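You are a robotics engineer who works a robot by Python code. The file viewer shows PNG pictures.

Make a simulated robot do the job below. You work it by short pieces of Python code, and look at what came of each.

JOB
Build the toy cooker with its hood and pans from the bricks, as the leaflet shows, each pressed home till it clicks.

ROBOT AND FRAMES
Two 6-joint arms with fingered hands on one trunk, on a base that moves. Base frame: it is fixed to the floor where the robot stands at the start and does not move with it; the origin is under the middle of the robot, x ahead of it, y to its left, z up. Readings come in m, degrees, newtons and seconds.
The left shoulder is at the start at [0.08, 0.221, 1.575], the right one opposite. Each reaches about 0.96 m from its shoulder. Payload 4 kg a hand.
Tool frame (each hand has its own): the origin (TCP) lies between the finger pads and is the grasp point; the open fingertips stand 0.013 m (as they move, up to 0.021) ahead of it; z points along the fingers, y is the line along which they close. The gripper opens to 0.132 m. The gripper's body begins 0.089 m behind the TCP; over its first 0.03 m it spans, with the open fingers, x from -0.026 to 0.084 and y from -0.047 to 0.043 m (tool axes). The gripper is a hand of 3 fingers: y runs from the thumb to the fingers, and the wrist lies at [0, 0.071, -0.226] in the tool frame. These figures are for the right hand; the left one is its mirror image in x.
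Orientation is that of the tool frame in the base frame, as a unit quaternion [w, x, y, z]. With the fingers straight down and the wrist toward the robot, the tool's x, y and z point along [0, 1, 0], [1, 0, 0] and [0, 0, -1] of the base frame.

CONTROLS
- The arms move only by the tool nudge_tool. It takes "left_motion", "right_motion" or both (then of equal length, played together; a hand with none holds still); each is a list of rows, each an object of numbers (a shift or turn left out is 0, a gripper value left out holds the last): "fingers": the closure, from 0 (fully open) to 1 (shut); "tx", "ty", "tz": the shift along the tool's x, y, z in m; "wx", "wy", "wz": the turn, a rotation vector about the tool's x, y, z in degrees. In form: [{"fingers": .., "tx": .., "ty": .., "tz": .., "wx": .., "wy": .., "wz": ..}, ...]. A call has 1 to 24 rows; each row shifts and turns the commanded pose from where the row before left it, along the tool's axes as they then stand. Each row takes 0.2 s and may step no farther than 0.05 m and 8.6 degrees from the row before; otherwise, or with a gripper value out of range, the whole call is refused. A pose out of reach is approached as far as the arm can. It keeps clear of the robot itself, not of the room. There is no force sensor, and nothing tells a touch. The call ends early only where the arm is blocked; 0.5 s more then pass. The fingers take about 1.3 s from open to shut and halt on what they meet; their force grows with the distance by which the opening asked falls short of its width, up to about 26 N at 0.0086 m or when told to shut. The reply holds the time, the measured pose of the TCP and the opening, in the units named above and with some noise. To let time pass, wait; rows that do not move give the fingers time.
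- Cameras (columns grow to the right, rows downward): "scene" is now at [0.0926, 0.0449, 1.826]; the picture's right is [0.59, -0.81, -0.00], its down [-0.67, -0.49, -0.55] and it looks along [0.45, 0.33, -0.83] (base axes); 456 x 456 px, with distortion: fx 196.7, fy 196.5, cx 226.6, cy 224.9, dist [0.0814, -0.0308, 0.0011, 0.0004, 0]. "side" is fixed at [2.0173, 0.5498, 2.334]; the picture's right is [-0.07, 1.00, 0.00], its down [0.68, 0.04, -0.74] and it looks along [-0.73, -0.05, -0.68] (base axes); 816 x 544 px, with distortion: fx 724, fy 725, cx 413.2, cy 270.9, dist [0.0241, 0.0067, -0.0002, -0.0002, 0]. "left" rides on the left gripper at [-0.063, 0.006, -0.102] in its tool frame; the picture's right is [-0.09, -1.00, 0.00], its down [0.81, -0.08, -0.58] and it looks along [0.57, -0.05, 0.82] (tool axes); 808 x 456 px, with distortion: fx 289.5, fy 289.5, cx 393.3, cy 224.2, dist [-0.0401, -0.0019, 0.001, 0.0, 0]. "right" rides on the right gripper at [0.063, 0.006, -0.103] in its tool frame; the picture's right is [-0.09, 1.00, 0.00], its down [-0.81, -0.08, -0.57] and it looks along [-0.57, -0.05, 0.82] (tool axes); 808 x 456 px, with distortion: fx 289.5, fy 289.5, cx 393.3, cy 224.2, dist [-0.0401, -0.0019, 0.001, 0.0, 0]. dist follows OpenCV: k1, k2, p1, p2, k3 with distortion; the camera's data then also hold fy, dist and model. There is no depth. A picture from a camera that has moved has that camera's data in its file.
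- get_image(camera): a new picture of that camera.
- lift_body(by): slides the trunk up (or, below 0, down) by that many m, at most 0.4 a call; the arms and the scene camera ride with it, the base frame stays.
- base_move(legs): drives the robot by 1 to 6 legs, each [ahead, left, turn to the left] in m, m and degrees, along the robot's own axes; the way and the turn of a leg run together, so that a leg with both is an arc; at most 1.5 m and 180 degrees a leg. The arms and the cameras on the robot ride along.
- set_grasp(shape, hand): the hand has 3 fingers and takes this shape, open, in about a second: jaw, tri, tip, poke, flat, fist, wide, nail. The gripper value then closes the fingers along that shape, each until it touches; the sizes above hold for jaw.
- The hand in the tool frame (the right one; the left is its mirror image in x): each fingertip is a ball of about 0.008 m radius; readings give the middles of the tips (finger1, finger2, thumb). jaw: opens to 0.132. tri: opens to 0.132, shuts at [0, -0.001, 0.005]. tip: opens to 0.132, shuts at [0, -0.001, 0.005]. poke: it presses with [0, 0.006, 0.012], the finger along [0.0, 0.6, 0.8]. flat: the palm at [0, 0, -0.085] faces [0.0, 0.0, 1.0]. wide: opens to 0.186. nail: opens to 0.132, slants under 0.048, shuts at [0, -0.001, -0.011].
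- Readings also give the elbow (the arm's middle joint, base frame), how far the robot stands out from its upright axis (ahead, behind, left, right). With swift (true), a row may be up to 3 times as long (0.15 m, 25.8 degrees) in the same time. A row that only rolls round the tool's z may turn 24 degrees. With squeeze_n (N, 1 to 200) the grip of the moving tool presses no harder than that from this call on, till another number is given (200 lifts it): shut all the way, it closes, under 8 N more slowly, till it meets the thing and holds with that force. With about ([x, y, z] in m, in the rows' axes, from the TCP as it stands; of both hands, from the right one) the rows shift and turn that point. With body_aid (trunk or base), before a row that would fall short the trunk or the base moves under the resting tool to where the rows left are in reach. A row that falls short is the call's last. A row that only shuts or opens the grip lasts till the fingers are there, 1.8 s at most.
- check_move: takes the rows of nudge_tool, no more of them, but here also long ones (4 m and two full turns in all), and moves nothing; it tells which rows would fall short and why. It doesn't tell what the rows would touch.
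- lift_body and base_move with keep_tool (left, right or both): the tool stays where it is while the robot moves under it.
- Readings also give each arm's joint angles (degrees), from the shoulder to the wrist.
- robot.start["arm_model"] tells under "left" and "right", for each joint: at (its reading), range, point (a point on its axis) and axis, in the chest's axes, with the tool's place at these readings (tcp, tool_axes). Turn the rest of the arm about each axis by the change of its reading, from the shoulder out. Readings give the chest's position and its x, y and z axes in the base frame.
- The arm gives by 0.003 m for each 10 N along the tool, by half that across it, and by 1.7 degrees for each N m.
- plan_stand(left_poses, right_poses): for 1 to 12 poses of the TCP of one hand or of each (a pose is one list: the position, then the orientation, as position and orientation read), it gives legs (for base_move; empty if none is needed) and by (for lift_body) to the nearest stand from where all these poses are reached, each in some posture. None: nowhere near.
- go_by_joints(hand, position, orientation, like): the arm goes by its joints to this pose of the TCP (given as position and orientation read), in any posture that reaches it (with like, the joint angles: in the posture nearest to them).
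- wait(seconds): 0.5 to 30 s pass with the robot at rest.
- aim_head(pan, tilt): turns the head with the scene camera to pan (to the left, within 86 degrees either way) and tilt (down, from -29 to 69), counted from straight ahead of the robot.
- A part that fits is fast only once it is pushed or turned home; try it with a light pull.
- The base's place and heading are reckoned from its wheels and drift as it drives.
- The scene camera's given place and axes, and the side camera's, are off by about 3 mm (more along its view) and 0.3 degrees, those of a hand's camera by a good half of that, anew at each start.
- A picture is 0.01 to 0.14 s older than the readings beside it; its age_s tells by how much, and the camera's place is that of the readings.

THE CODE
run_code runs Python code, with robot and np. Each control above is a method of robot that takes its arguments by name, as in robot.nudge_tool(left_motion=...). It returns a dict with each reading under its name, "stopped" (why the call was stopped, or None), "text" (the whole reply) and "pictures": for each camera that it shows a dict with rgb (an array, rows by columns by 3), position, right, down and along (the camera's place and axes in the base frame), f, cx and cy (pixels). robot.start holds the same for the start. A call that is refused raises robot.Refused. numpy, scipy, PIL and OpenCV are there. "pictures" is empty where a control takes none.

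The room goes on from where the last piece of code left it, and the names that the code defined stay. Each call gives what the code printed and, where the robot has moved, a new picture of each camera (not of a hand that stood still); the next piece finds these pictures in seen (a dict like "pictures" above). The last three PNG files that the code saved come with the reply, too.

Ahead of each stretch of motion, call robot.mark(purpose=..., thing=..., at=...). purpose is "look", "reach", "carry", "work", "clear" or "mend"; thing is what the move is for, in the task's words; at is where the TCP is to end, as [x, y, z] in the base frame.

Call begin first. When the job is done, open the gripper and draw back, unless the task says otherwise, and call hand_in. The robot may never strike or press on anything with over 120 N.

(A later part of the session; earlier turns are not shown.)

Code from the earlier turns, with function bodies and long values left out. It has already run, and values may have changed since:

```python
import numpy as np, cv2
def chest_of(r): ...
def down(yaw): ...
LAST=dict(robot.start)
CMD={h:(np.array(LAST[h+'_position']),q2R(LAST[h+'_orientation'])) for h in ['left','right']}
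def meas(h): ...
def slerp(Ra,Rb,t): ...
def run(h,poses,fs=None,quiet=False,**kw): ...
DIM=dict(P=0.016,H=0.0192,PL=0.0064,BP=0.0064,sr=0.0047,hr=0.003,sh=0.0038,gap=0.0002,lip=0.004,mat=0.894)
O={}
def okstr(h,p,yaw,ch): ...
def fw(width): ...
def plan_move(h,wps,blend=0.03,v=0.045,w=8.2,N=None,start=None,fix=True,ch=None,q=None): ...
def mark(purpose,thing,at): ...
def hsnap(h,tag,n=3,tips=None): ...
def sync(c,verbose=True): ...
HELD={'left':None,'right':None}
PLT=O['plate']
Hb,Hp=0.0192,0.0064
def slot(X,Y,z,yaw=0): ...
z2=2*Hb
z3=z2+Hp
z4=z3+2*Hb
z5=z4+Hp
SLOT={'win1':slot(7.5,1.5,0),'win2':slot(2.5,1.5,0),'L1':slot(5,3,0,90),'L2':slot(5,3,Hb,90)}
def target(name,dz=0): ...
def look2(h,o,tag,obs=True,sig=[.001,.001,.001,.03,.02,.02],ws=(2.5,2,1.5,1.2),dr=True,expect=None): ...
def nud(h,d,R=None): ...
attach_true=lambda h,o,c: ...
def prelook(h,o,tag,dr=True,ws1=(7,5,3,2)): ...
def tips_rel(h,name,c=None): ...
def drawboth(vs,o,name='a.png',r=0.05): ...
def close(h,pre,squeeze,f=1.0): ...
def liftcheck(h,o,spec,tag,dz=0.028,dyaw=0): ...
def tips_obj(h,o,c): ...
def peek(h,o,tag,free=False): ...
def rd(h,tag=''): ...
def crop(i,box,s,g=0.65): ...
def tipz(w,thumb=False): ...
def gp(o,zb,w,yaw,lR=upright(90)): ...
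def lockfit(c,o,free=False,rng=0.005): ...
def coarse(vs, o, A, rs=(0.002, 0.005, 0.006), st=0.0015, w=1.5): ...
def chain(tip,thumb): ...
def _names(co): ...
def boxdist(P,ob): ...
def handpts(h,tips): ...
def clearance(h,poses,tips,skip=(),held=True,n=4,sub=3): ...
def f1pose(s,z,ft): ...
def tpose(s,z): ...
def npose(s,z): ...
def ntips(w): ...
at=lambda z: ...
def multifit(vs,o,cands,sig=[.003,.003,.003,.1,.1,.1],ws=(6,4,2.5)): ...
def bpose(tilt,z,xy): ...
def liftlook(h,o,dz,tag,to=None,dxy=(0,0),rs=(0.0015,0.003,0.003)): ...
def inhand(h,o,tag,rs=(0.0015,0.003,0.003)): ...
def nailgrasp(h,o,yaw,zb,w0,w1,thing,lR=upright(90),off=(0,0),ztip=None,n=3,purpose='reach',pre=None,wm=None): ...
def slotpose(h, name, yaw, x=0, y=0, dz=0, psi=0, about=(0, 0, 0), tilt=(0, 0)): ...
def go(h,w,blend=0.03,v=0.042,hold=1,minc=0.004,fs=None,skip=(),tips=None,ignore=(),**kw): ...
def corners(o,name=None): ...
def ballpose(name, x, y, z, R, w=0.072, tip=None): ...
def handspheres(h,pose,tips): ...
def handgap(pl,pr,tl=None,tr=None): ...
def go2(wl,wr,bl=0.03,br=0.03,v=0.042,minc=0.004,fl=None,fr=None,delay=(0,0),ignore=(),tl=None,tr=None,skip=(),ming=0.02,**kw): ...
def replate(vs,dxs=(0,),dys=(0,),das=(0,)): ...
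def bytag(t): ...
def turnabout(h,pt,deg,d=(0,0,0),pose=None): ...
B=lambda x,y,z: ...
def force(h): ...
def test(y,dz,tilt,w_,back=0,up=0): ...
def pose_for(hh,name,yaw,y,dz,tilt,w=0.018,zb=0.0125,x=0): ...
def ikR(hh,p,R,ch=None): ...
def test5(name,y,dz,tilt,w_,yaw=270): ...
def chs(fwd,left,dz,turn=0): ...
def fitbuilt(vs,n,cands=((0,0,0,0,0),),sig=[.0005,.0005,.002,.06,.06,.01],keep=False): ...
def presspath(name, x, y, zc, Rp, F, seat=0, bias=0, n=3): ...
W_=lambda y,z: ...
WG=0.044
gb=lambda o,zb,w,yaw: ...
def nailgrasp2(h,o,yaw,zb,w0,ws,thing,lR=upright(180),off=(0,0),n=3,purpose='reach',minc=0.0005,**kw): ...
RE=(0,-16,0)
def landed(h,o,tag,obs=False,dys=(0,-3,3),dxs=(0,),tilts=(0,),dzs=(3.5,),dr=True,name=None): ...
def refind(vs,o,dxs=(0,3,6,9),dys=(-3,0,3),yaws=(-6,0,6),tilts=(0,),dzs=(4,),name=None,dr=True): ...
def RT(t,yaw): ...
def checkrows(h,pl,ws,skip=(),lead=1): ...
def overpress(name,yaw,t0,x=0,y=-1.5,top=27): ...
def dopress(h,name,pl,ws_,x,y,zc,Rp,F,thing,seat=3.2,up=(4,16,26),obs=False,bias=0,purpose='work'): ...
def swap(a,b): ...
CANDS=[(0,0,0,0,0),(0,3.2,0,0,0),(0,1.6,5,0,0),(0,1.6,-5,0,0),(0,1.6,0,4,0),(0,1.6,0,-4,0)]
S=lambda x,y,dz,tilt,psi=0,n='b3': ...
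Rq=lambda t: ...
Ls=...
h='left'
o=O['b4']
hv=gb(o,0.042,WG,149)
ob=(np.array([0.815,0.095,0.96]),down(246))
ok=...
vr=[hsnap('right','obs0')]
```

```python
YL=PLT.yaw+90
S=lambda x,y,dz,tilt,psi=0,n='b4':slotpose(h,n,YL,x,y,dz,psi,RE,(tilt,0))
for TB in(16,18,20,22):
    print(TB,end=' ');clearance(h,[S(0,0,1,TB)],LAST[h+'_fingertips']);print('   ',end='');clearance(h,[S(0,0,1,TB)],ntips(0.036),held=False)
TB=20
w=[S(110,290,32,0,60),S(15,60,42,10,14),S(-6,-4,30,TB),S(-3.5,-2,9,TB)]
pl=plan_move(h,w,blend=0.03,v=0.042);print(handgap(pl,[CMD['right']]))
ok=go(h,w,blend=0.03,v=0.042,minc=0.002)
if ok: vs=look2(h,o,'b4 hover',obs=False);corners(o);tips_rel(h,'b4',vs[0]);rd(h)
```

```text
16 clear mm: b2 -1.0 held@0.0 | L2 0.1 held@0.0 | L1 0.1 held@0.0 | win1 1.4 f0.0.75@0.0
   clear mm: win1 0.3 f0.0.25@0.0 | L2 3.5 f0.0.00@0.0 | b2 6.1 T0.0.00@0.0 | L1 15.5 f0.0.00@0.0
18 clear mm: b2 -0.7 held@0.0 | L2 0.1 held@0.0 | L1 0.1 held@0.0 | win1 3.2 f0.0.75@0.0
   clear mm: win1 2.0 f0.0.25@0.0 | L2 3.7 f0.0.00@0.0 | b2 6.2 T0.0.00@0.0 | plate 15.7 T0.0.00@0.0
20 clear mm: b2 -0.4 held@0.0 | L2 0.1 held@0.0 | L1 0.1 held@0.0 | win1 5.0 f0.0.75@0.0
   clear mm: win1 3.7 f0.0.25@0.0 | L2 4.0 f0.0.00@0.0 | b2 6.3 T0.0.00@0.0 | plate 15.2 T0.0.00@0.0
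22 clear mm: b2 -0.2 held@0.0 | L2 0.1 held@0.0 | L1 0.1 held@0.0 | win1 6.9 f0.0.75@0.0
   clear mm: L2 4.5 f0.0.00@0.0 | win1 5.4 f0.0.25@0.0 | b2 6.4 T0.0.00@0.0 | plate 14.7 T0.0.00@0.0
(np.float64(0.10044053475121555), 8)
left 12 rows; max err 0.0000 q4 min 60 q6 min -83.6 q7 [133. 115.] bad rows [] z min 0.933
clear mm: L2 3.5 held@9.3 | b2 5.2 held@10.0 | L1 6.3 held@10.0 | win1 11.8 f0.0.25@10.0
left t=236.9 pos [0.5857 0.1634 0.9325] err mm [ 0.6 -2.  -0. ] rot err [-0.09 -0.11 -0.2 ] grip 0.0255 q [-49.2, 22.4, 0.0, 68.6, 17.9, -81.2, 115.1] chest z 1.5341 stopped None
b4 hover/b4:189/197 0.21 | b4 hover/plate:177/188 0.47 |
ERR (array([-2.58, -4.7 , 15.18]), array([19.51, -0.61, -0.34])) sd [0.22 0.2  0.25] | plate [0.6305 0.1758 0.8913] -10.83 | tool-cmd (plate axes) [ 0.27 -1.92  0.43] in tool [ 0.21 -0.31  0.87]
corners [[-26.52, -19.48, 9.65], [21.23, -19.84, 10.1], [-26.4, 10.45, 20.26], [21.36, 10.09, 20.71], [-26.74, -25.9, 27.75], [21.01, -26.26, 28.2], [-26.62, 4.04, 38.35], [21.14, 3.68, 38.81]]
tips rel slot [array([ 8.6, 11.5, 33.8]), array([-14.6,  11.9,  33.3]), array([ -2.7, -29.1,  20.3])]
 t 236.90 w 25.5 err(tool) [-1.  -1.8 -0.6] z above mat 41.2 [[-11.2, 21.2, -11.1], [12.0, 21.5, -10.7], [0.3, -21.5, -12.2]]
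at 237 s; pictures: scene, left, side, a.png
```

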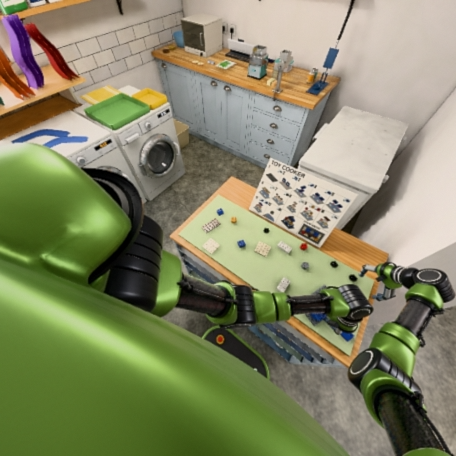

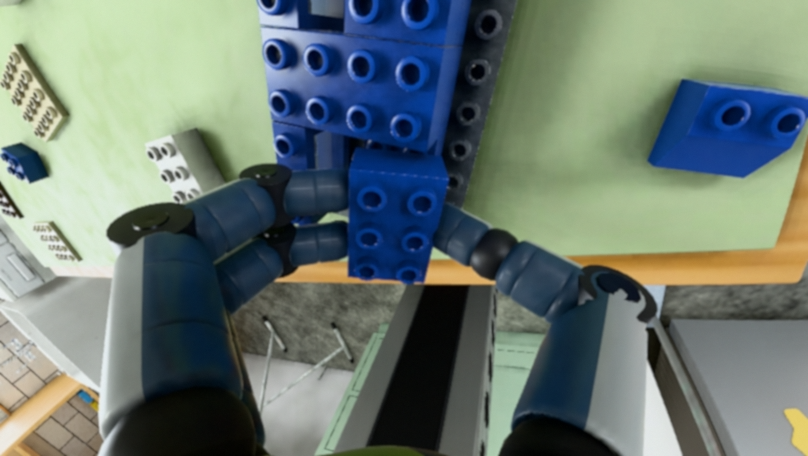

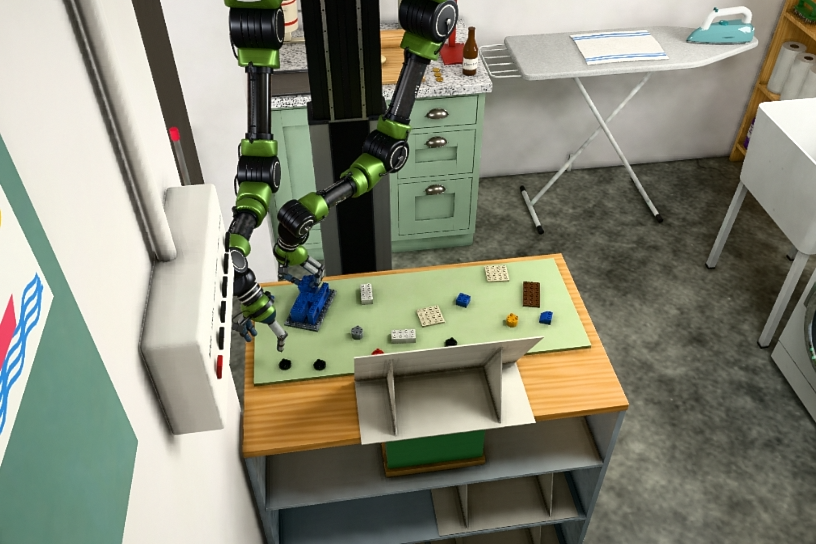

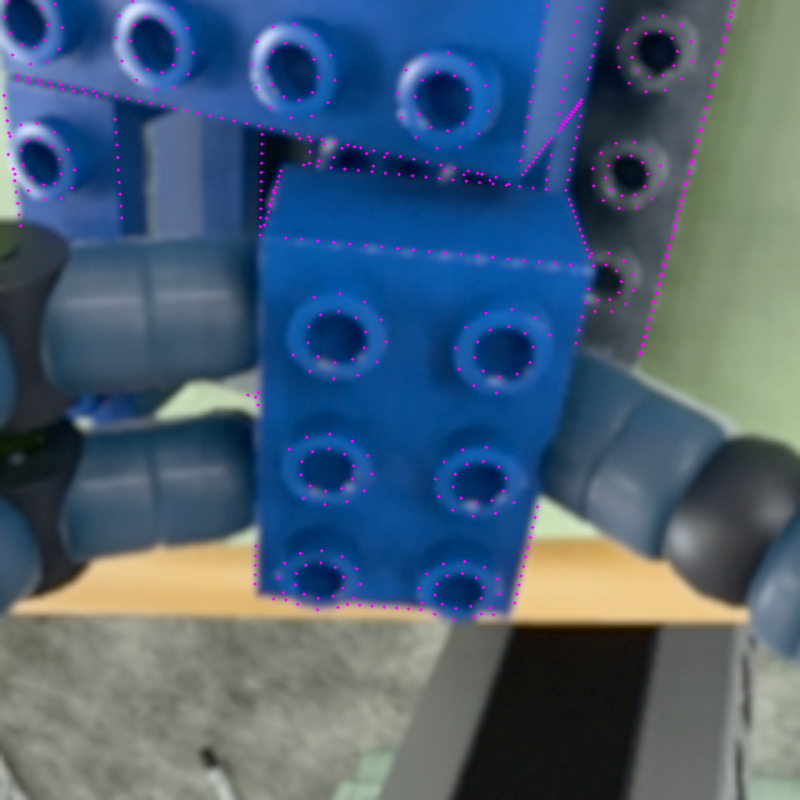

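```python
attach_true(h,o,vs[0]);sync(vs[0]);TB=18.5
pl=[S(-0.8,-1.2,6,19.5),S(-0.1,-0.2,3.5,TB),S(-0.05,0.4,1.0,TB)]
clearance(h,pl,LAST[h+'_fingertips'])
run(h,pl);vs=look2(h,o,'b4 low',obs=False);corners(o);tips_rel(h,'b4',vs[0]);rd(h)
```

```text
true-cmd mm [-0.09 -1.93  0.43] deg [-0.13 -0.03 -0.2 ] | true-meas [-0.73  0.06  0.47]
clear mm: b2 -0.6 held@2.0 | L2 0.2 held@2.0 | L1 0.2 held@2.0 | win1 3.4 f0.0.75@2.0
left t=237.8 pos [0.5892 0.1677 0.9238] err mm [ 0.9  0.5 -0.1] rot err [0.06 0.11 0.17] grip 0.0255 q [-48.1, 22.7, 0.0, 66.6, 19.2, -79.8, 114.2] chest z 1.5341 stopped None
b4 low/b4:165/180 0.16 | b4 low/plate:139/148 0.45 |
ERR (array([-0.4 , -1.01,  5.76]), array([18.3 , -0.79, -0.06])) sd [0.26 0.2  0.28] | plate [0.6304 0.1756 0.8913] -10.78 | tool-cmd (plate axes) [-0.42 -0.85 -0.32] in tool [ 0.14 -0.35  0.85]
corners [[-24.26, -16.01, 0.45], [23.5, -16.16, 1.09], [-24.3, 14.15, 10.43], [23.46, 14.0, 11.07], [-24.52, -22.04, 18.68], [23.24, -22.19, 19.32], [-24.56, 8.12, 28.66], [23.2, 7.97, 29.29]]
tips rel slot [array([10.7, 15.7, 24. ]), array([-12.5,  15.9,  23.7]), array([ -0.3, -25.2,  11.3])]
 t 237.80 w 25.5 err(tool) [-0.8  0.6  0.3] z above mat 32.5 [[-11.2, 21.2, -11.1], [12.0, 21.5, -10.7], [0.3, -21.5, -12.2]]
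at 238 s; pictures: scene, left, side, a.png
```

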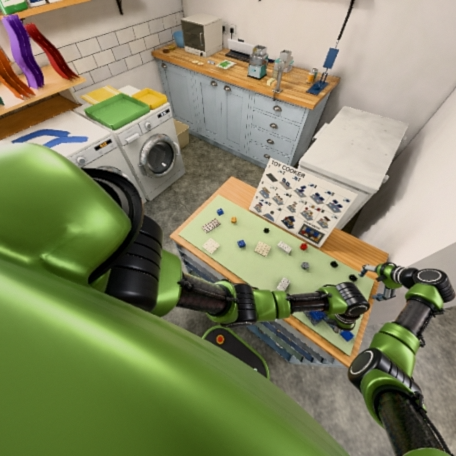

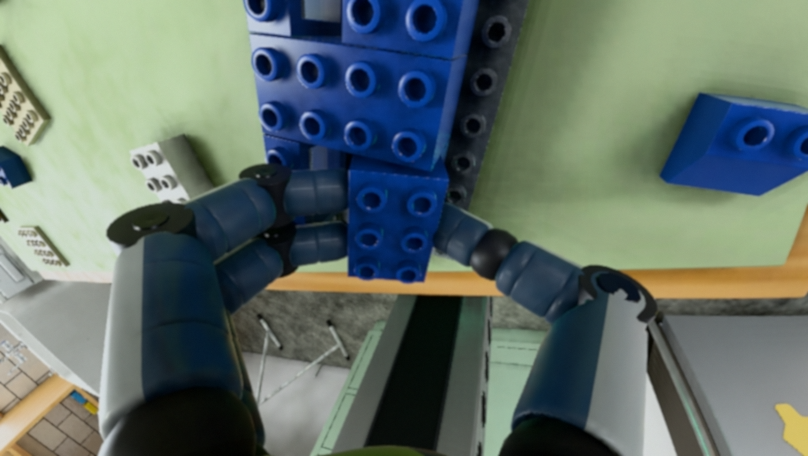

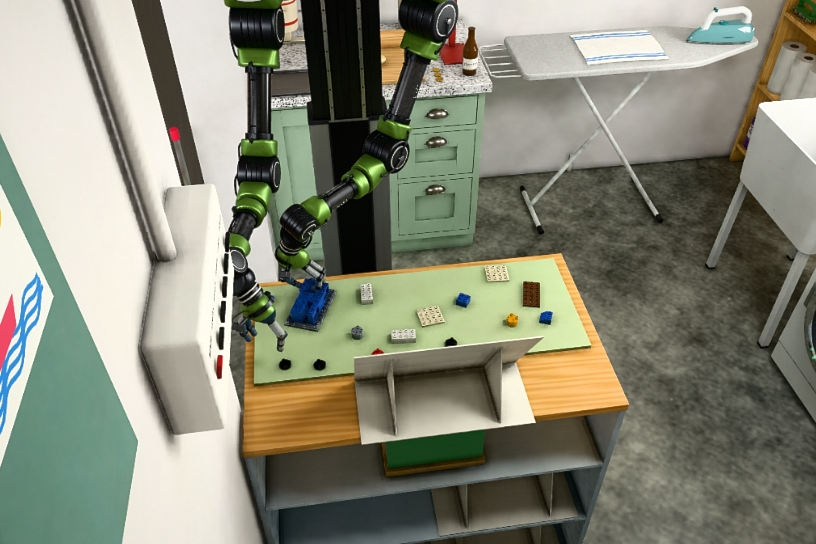

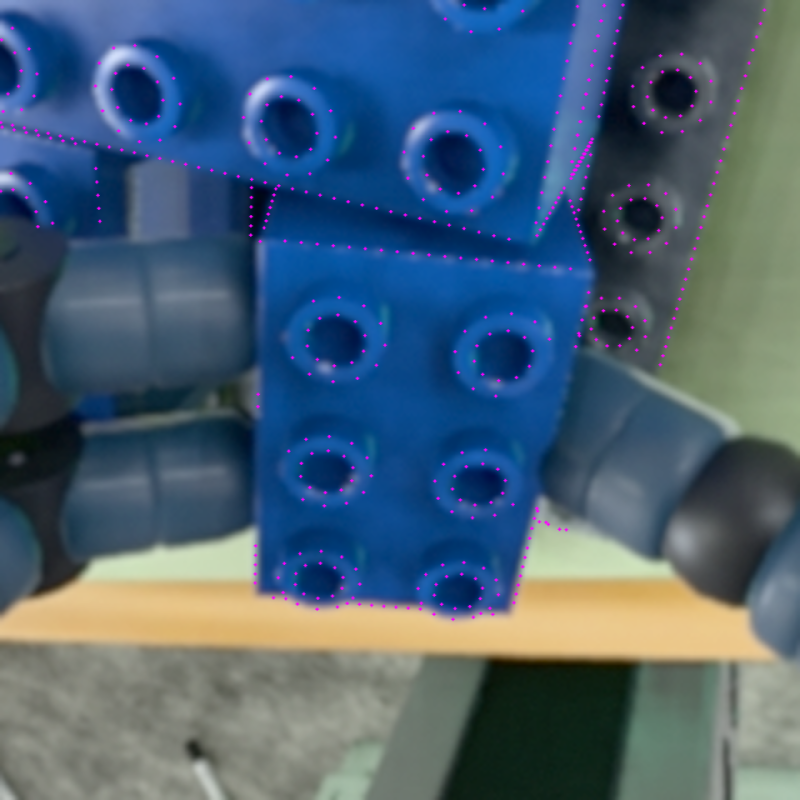

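```python
attach_true(h,o,vs[0]);sync(vs[0])
pl=[nud(h,(0.35,0.5,-0.1)),nud(h,(0.35,0.5,0.1)),nud(h,(0.35,0.3,0.6)),nud(h,(0.35,0,1.5))];ws_=[.025,.031,.036,.036]
checkrows(h,pl,ws_,skip=(o,),lead=0)
mark('clear','blue 2x3 brick',pl[-1][0]);run(h,pl,[None,fw(0.031),fw(0.0365),None]);rd(h)
HELD[h]=None;o.state='loose';o.parent=None;o.p,o.R=target('b4',0.004)
vs=[hsnap(h,'b4 landed')];replate(vs);refind(vs,o,dxs=(0,),dys=(-7,-4,-1.5,1),yaws=(0,),tilts=(0,7,14),dzs=(1.5,));tips_rel(h,'b4',vs[0]);tips_obj(h,o,vs[0])
```

```text
true-cmd mm [-0.57 -0.76 -0.32] deg [ 0.02 -0.02  0.15] | true-meas [-1.5  -1.26 -0.25]
rows clear: b2 1.4 T0.0.00@0 w25 | win1 2.3 f0.0.25@2 w36 | L2 4.0 f0.0.00@0 w25 | L1 15.0 f0.0.00@0 w25 ik 0.0
left t=239.6 pos [0.5873 0.1668 0.9253] err mm [-0.7  0.4  0.3] rot err [-0.08  0.03  0.  ] grip 0.0363 q [-48.2, 22.5, 0.0, 67.0, 19.2, -80.0, 114.2] chest z 1.5341 stopped None
 t 239.60 w 36.3 err(tool) [ 0.8  0.4 -0.2] z above mat 34.0 [[-12.0, 26.7, -11.6], [12.7, 26.7, -11.1], [0.1, -27.3, -11.5]]
search plate 0.69 [0.6302 0.1755 0.8913] -10.8
plate [0.6303 0.1754 0.8913] -10.77 score 0.60
b4 landed/b4:206/213 0.18 |
b4 landed/b4:204/212 0.18 |
ERR b4 (array([0.06, 0.07, 4.16]), array([14.62, -0.07, -0.01])) sd [0.25 0.23 0.26] plate [0.6303 0.1754 0.8913] -10.75
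score 0.91
corners [[-23.82, -15.29, 0.13], [23.94, -15.3, 0.18], [-23.82, 15.45, 8.14], [23.94, 15.43, 8.2], [-23.85, -20.13, 18.7], [23.91, -20.15, 18.76], [-23.85, 10.6, 26.72], [23.91, 10.58, 26.78]]
tips rel slot [array([11. , 21. , 27.2]), array([-13.7,  20.9,  26.6]), array([ -0.6, -30.2,   9.8])]
tips in brick frame [array([10.9, 26.1, 17. ]), array([-13.8,  25.8,  16.5]), array([ -0.6, -27.9,  13.1])] tool-cmd [-0.9  0.2 -0.6]
at 240 s; pictures: scene, left, side, a.png
```

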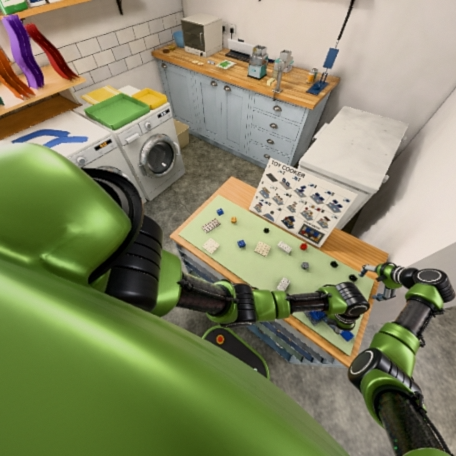

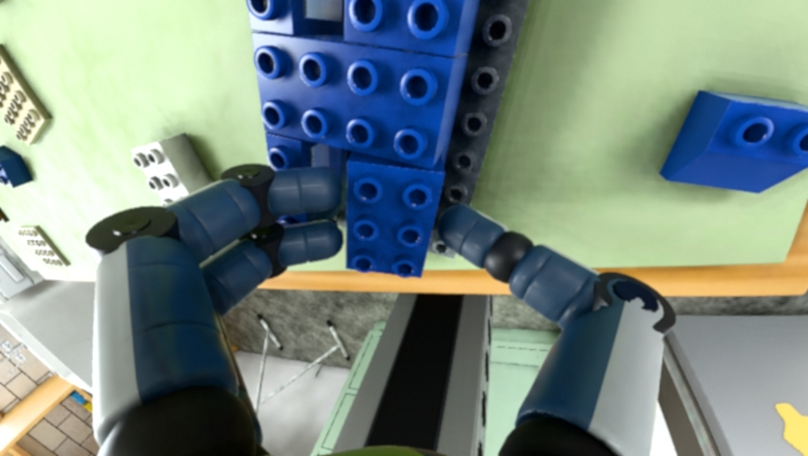

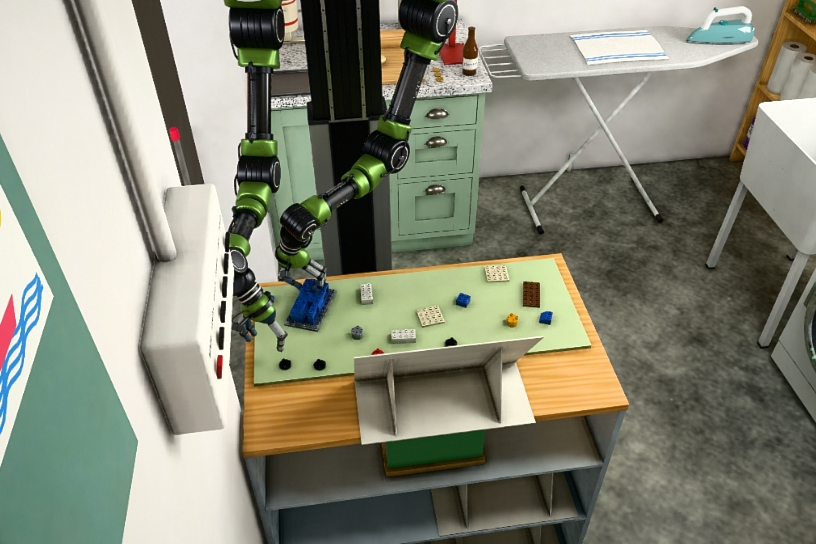

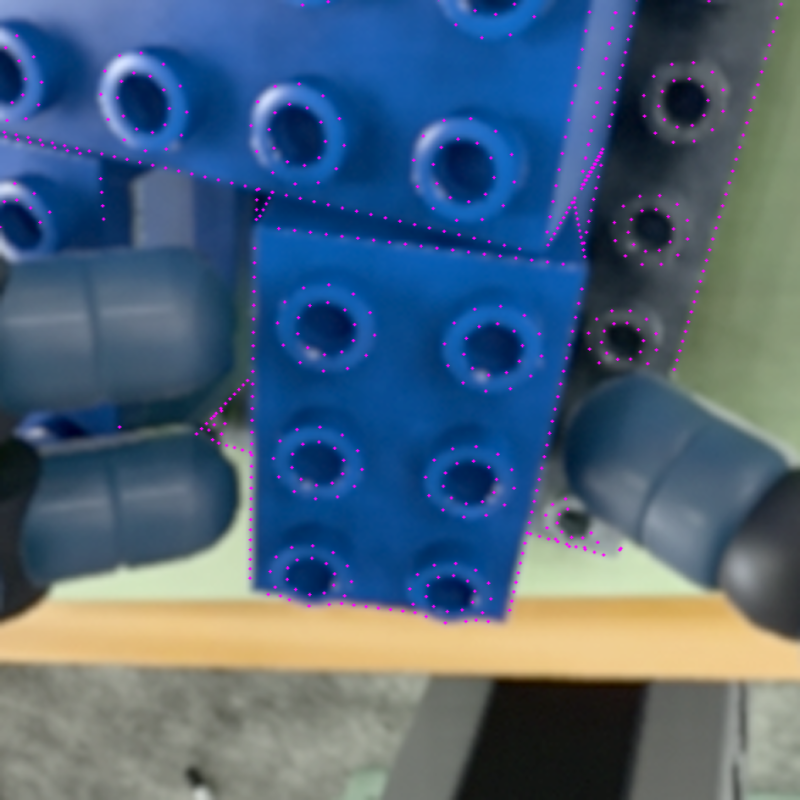

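```python
sync(vs[0]);o.state='built';o.parent=PLT;o.lp=PLT.R.T@(o.p-PLT.p);o.lR=PLT.R.T@o.R
yw=PLT.yaw+90;Rp=down(yw)
rows=[(20,36,18.5,0.0365),(17,52,15,0.0365),(14,58,9,0.055),(6,53,3,0.072),(-3,47,0,0.072),(-6,43,0,0.072),(-5.5,39,0,0.072)]
pl=[ballpose('b4',-1,a,z,RT(t,yw),w_) for i,(a,z,t,w_) in enumerate(rows)];ws_=[r[3] for r in rows]
print([round(np.linalg.norm(a[0]-b[0])*1000) for a,b in zip([CMD[h]]+pl,pl)]);m=checkrows(h,pl,ws_);print(handgap(pl,[CMD['right']],ntips(0.072)))
pl+=[ballpose('b4',-1,a,z,Rp) for a,z in((-4.5,35.5),(-1.5,33))];ws_+=[0.072]*2
if m>0.0005: vs=dopress(h,'b4',pl,ws_,-1.5,0.5,31,Rp,35,'blue 2x3 brick',seat=1.5,up=(5,17,27),bias=-2,obs=True)
```

```text
true-cmd mm [-0.89  0.2  -0.56] deg [-0.01 -0.01 -0.04] | true-meas [-0.15 -0.23 -0.81]
[9, 18, 19, 20, 10, 5, 4]
rows clear: b4 0.9 T0.0.00@0 w36 | win1 9.2 f0.0.00@0 w36 | L2 9.9 f0.0.00@0 w36 | b2 11.8 T0.0.00@0 w36 ik 1e-05
(np.float64(0.09947336743251246), 2)
pressed t 242.80 w 71.8 err(tool) [-2.7  0.2 -9.4] z above mat 57.5 [[-12.6, 44.8, 4.6], [11.5, 45.8, 4.6], [0.5, -45.4, 4.7]]
F 32
balls [[13.5, 0.3, 28.6], [-10.6, 1.2, 28.5]]
search plate 0.72 [0.6308 0.1771 0.8913] -10.9
plate [0.6306 0.177  0.8913] -11.0 score 0.71
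  cand (0, 0, 0, 0, 0) (array([0.01, 0.01, 0.1 ]), array([ 0.08, -0.1 ,  0.01])) score 0.92
  cand (0, 3.2, 0, 0, 0) (array([-0.02, -0.04,  1.89]), array([ 1.01,  0.48, -0.  ])) score 0.56
  cand (0, 1.6, 5, 0, 0) (array([0.04, 0.03, 0.33]), array([ 0.53, -0.71,  0.  ])) score 0.82
  cand (0, 1.6, -5, 0, 0) (array([ 0.01, -0.03,  0.09]), array([-2.65, -0.91,  0.04])) score 0.46
  cand (0, 1.6, 0, 4, 0) (array([0.01, 0.01, 0.1 ]), array([ 0.08, -0.11,  0.01])) score 0.92
  cand (0, 1.6, 0, -4, 0) (array([-0.02, -0.01,  0.57]), array([ 0.45, -2.38, -0.1 ])) score 0.67
best b4 (array([0.01, 0.01, 0.1 ]), array([ 0.08, -0.11,  0.01]))
at 244 s; pictures: scene, left, side, a.png
```

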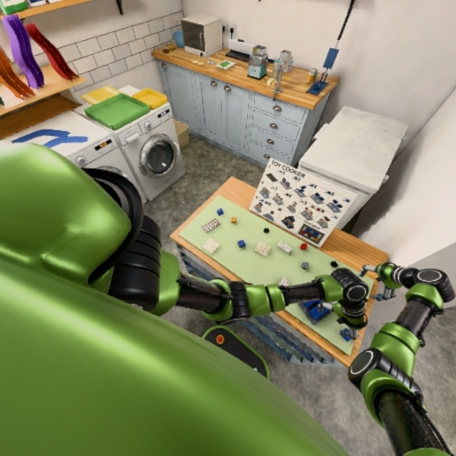

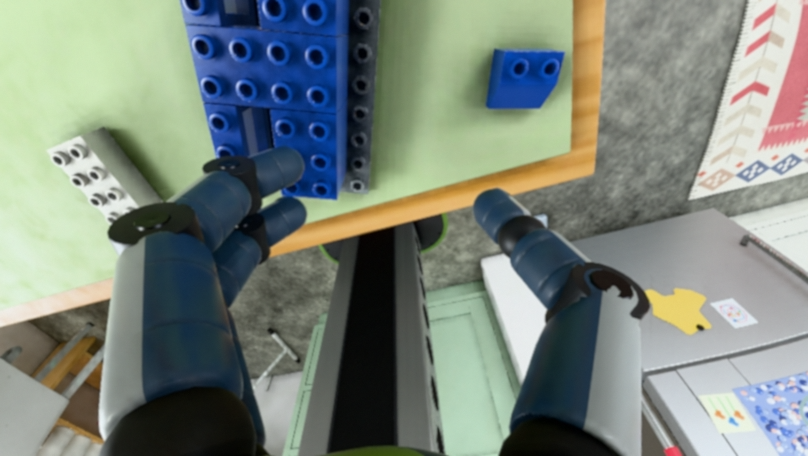

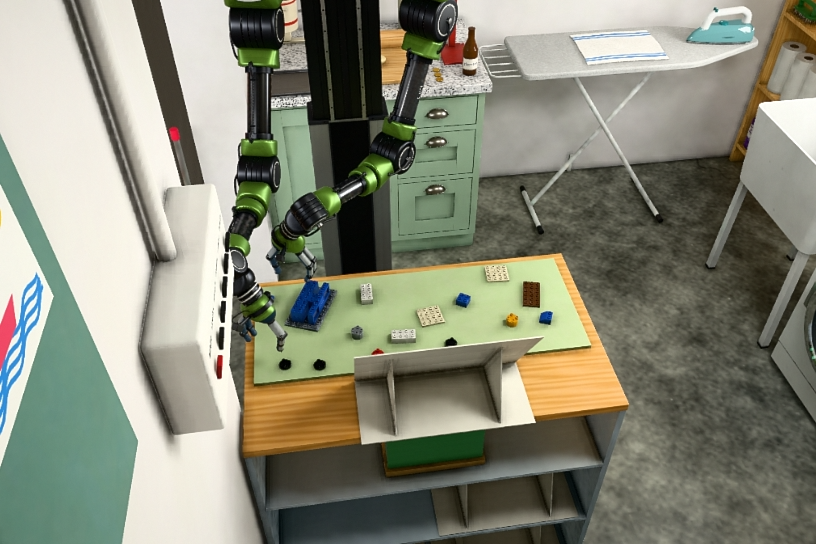

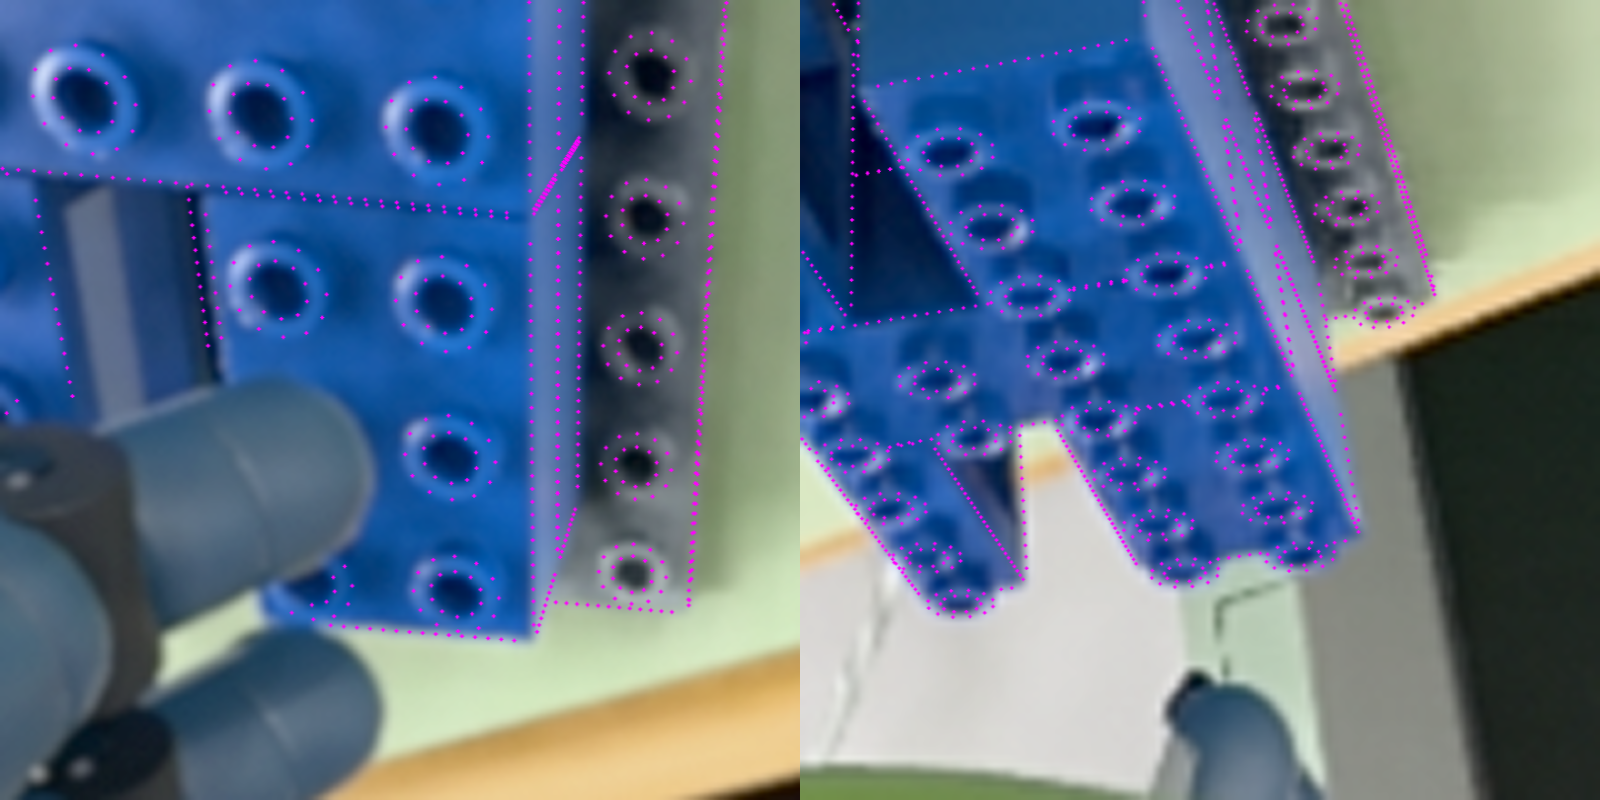

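```python
o=O['cream1'];hv=gp(o,0.036,0.072,109)
mark('reach','cream 4x4 plate',hv[0])
ok=go(h,[(CMD[h][0]+[0.005,0.06,0.012],slerp(CMD[h][1],hv[1],0.1)),(hv[0]+[-0.008,-0.05,0.025],slerp(CMD[h][1],hv[1],0.9)),hv],blend=0.04)
if ok: c=prelook(h,o,'cream1 pre');rd(h)
```

```text
left 12 rows; max err 0.0000 q4 min 78 q6 min -89.8 q7 [112.  96.] bad rows [] z min 0.932
clear mm: cream1 19.5 T0.0.00@10.0 | win1 25.9 T0.0.00@3.0 | mat 26.8 T0.0.00@10.0 | b4 28.9 f0.0.00@0.0
left t=247.0 pos [0.6417 0.5095 0.9329] err mm [-1.6  1.9  0.9] rot err [ 0.11  0.02 -0.02] grip 0.0719 q [1.0, 13.0, 0.0, 80.4, 39.6, -88.3, 97.0] chest z 1.5352 stopped None
cream1 pre/cream1:490/513 0.16 |
cream1 [0.6432 0.5078 0.8913] yaw 19.33 moved mm [-0.1  0.2 -0. ] deg -0.0 dl [-0.2 -0.5  0.9 -0.7 -1.4  0.9]
true-cmd mm [-1.54  1.12  0.84] deg [0.09 0.07 0.07] | true-meas [ 0.03 -0.76 -0.09]
 t 247.00 w 71.9 err(tool) [-0.2  0.7 -0.1] z above mat 41.6 [[-12.7, 44.4, 4.5], [12.3, 44.0, 5.0], [0.5, -45.4, 4.7]]
at 247 s; pictures: scene, left, side, a.png
```

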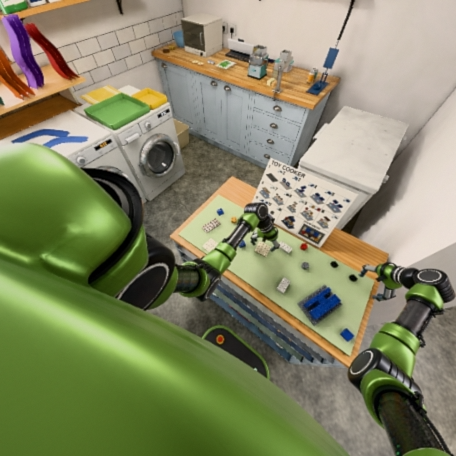

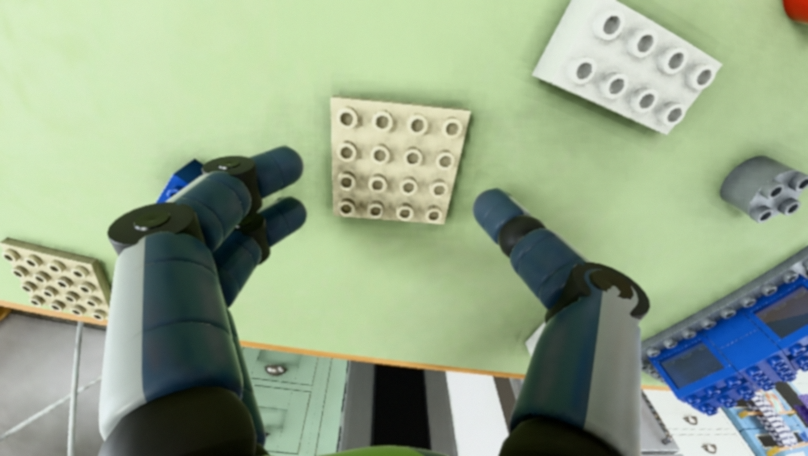

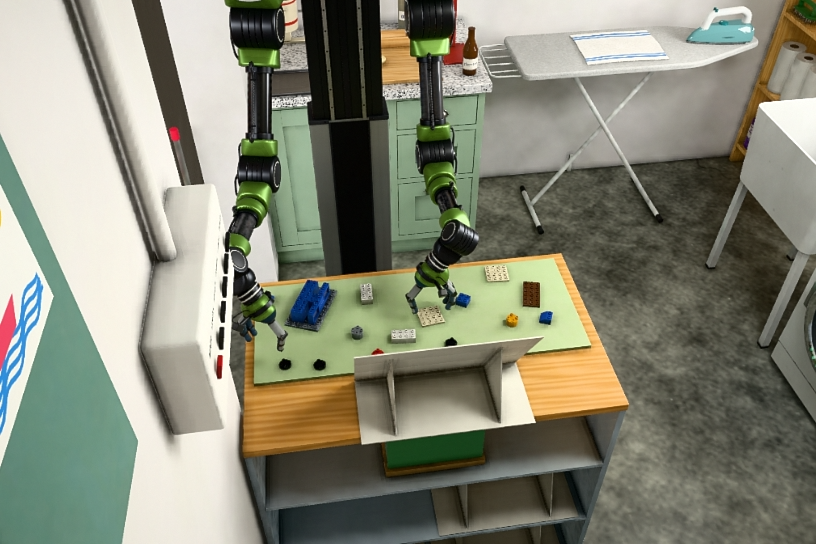

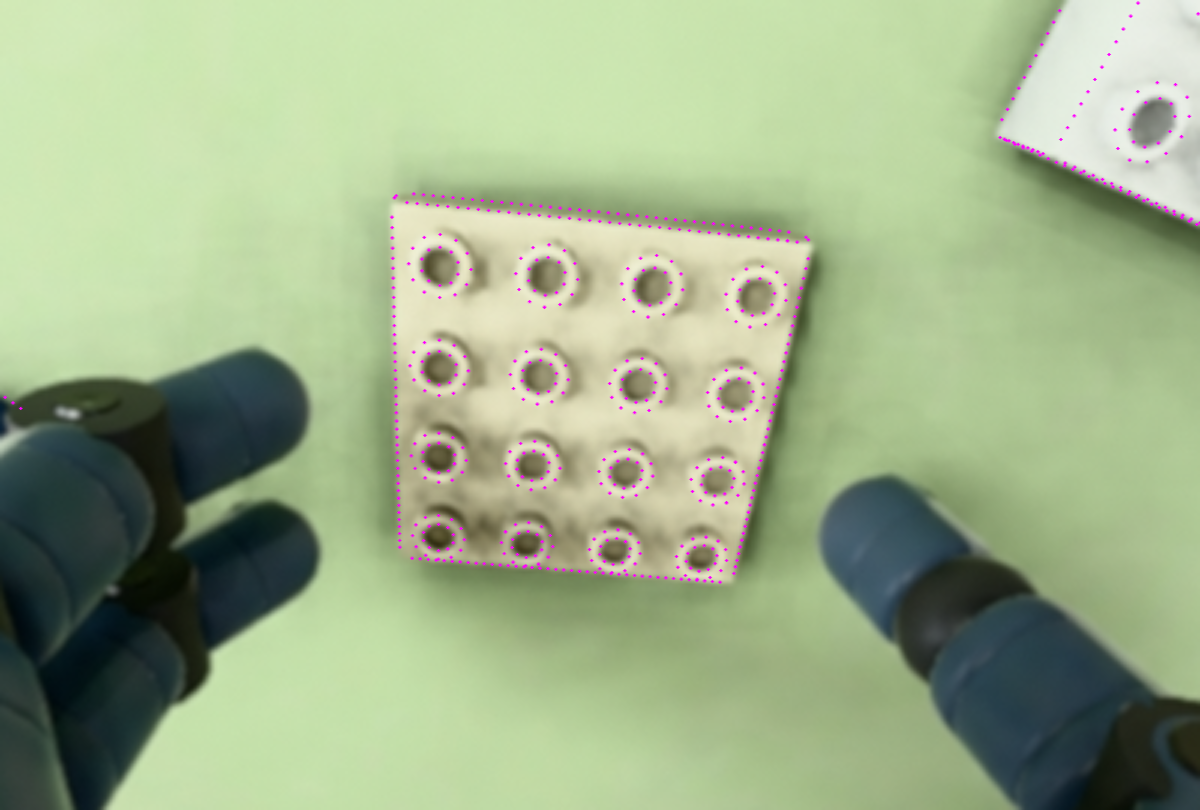

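```python
nailgrasp(h,o,109,0.0110,0.069,0.052,'cream 4x4 plate',ztip=-0.006)
c=peek(h,o,'cream1 closed',free=True)
```

```text
clear mm: mat 2.3 T0.0.00@2.0 | b22 22.9 f0.1.00@2.0 | wh2 38.3 T0.0.75@2.0
clear mm: mat 1.8 T0.0.00@0.0 | b22 20.1 f1.0.25@0.0 | wh2 37.8 T1.0.25@0.0
closed t 249.10 w 68.3 err(tool) [-1.  -0.3 -7.7] z above mat 12.7 [[-12.1, 39.6, 2.3], [11.4, 38.4, 3.2], [0.8, -37.4, 2.7]]
cream1 closed/cream1:475/485 0.17 |
obj [0.6429 0.5085 0.8911] 19.4 above mat mm -0.1 up [0.001 0.001 1.   ]
tips in brick frame [array([12.7, 38.7, 10.4]), array([-10.8,  37.4,   9.4]), array([  0.1, -38.3,   9.3])] tool-cmd [0.8 0.1 7.2]
at 249 s; pictures: scene, left, side, a.png
```

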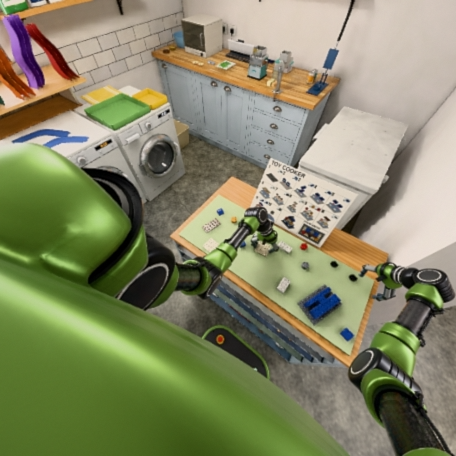

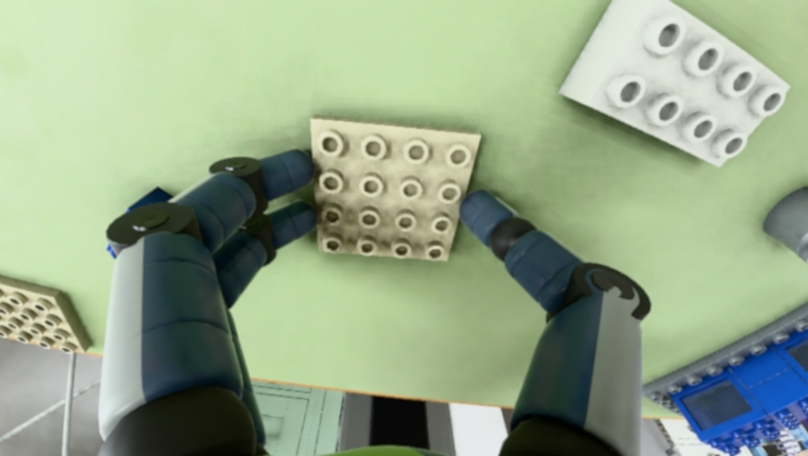

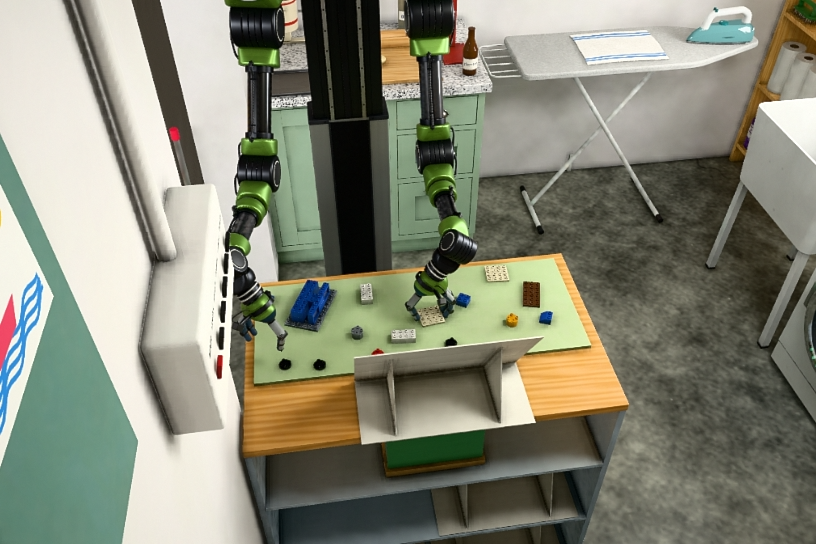

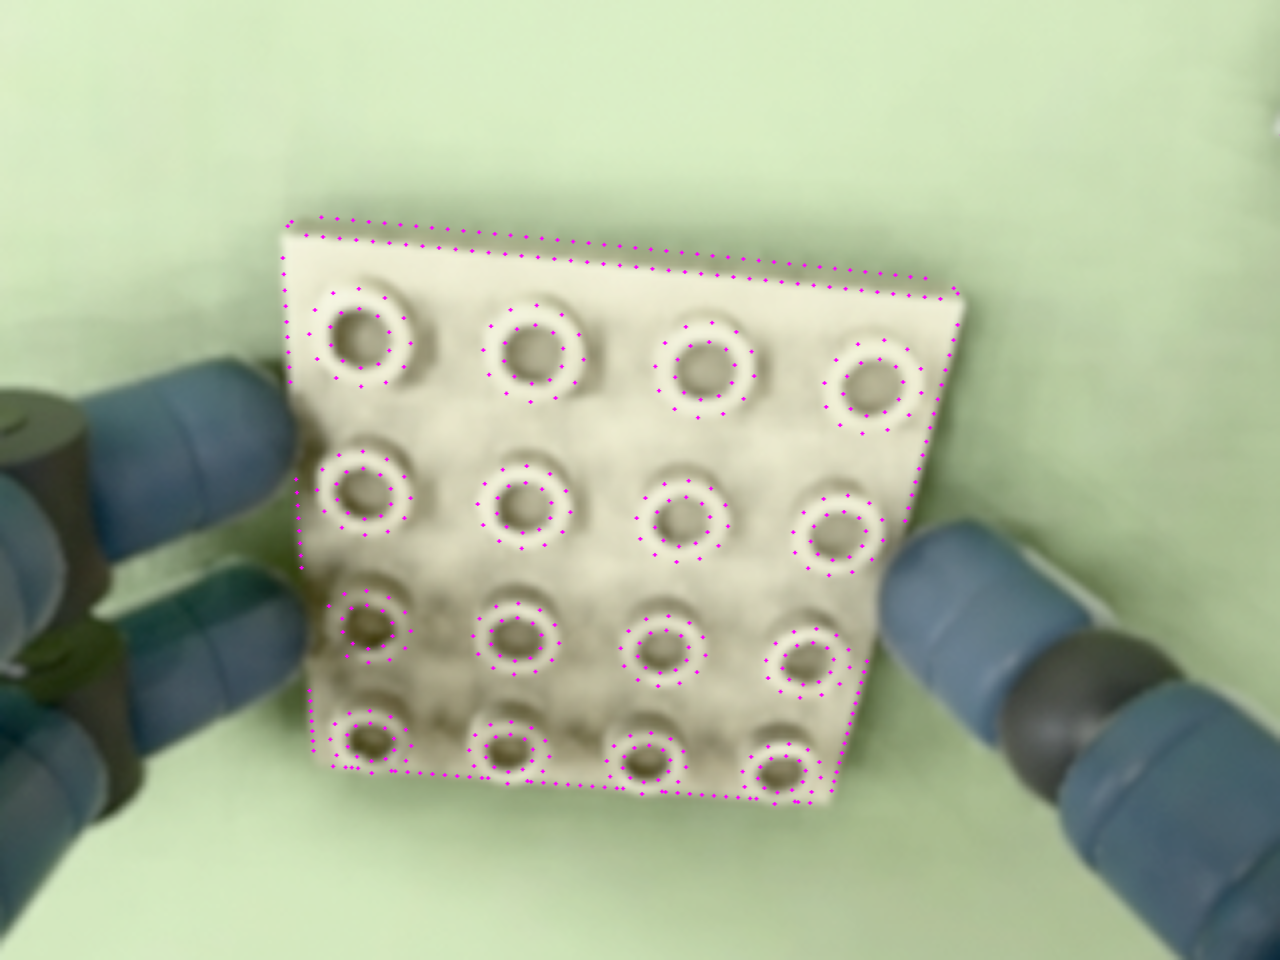

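```python
print((CMD[h][0][2]-DIM['mat'])*1000)
run(h,[nud(h,(0,0,3)),nud(h,(0,0,5))],quiet=True);rd(h,'eased')
c=peek(h,o,'cream1 eased',free=True)
```

```text
4.999961542454745
eased t 249.90 w 67.9 err(tool) [-0.9 -0.4 -2.7] z above mat 12.7 [[-12.1, 39.6, 2.3], [11.4, 38.4, 3.2], [-0.3, -37.8, 1.0]]
cream1 eased/cream1:471/486 0.18 |
obj [0.6429 0.5085 0.8911] 19.4 above mat mm -0.1 up [0.    0.001 1.   ]
tips in brick frame [array([12.8, 38.6, 10.3]), array([-10.7,  37.3,   9.4]), array([  1.2, -38.9,  11. ])] tool-cmd [ 0.9 -0.   2.2]
at 250 s; pictures: scene, side, a.png
```

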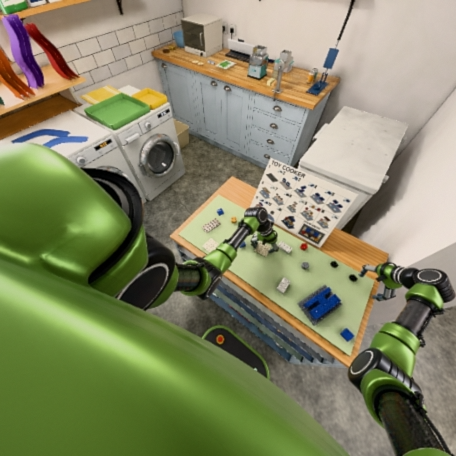

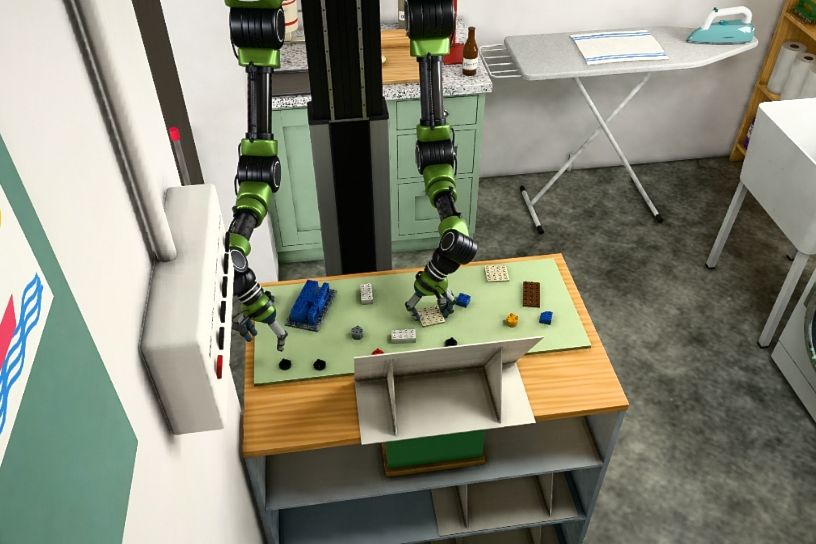

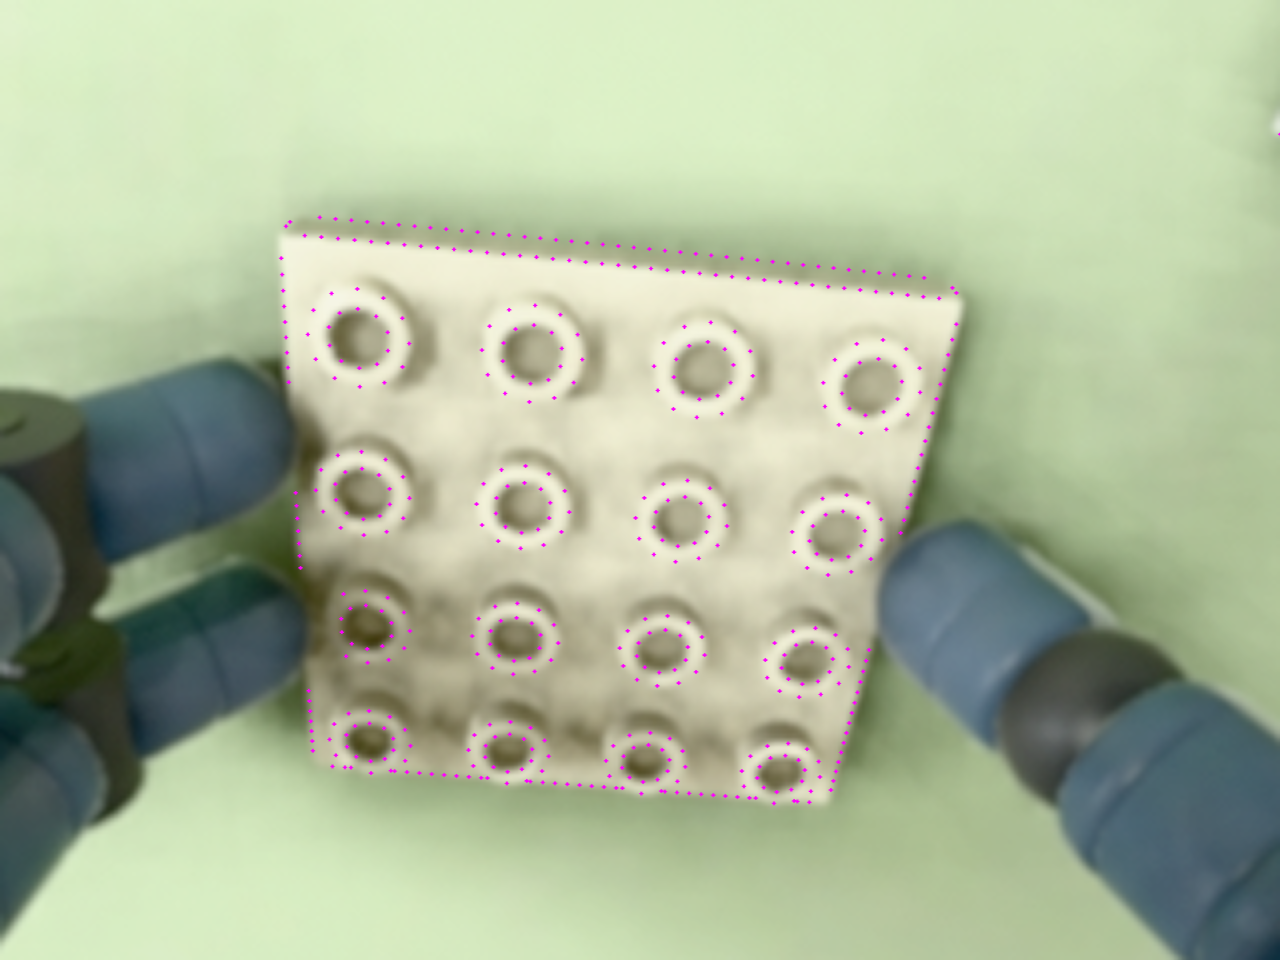

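```python
pm,Rm=meas(h);HELD[h]=(o,Rm.T@(o.p-pm),Rm.T@o.R);o.state='held'
mark('carry','cream 4x4 plate',target('cream1')[0]+[0,0,0.008])
run(h,[nud(h,(0,0,z)) for z in(2.5,5,8.5,13)],quiet=True);rd(h,'lifted')
c=inhand(h,o,'cream1 lift',(0.002,0.003,0.012))
```

```text
lifted t 251.30 w 53.2 err(tool) [-0.5 -1.3 -0.7] z above mat 23.7 [[-11.6, 34.2, -6.7], [12.2, 34.1, -7.8], [0.0, -35.0, -8.2]]
cream1 lift/cream1:482/496 0.16 |
cream1 in tool mm [ 0.79  1.21 23.36] z-axis tilt [0.03 0.27] yaw -179.83
score 0.77 above mat -0.0
tips in brick frame [array([12.3, 32.9, 30.2]), array([-11.5,  32.7,  31.3]), array([  0.9, -36.4,  31.4])] tool-cmd [0. 0. 0.]
at 251 s; pictures: scene, left, side, a.png
```

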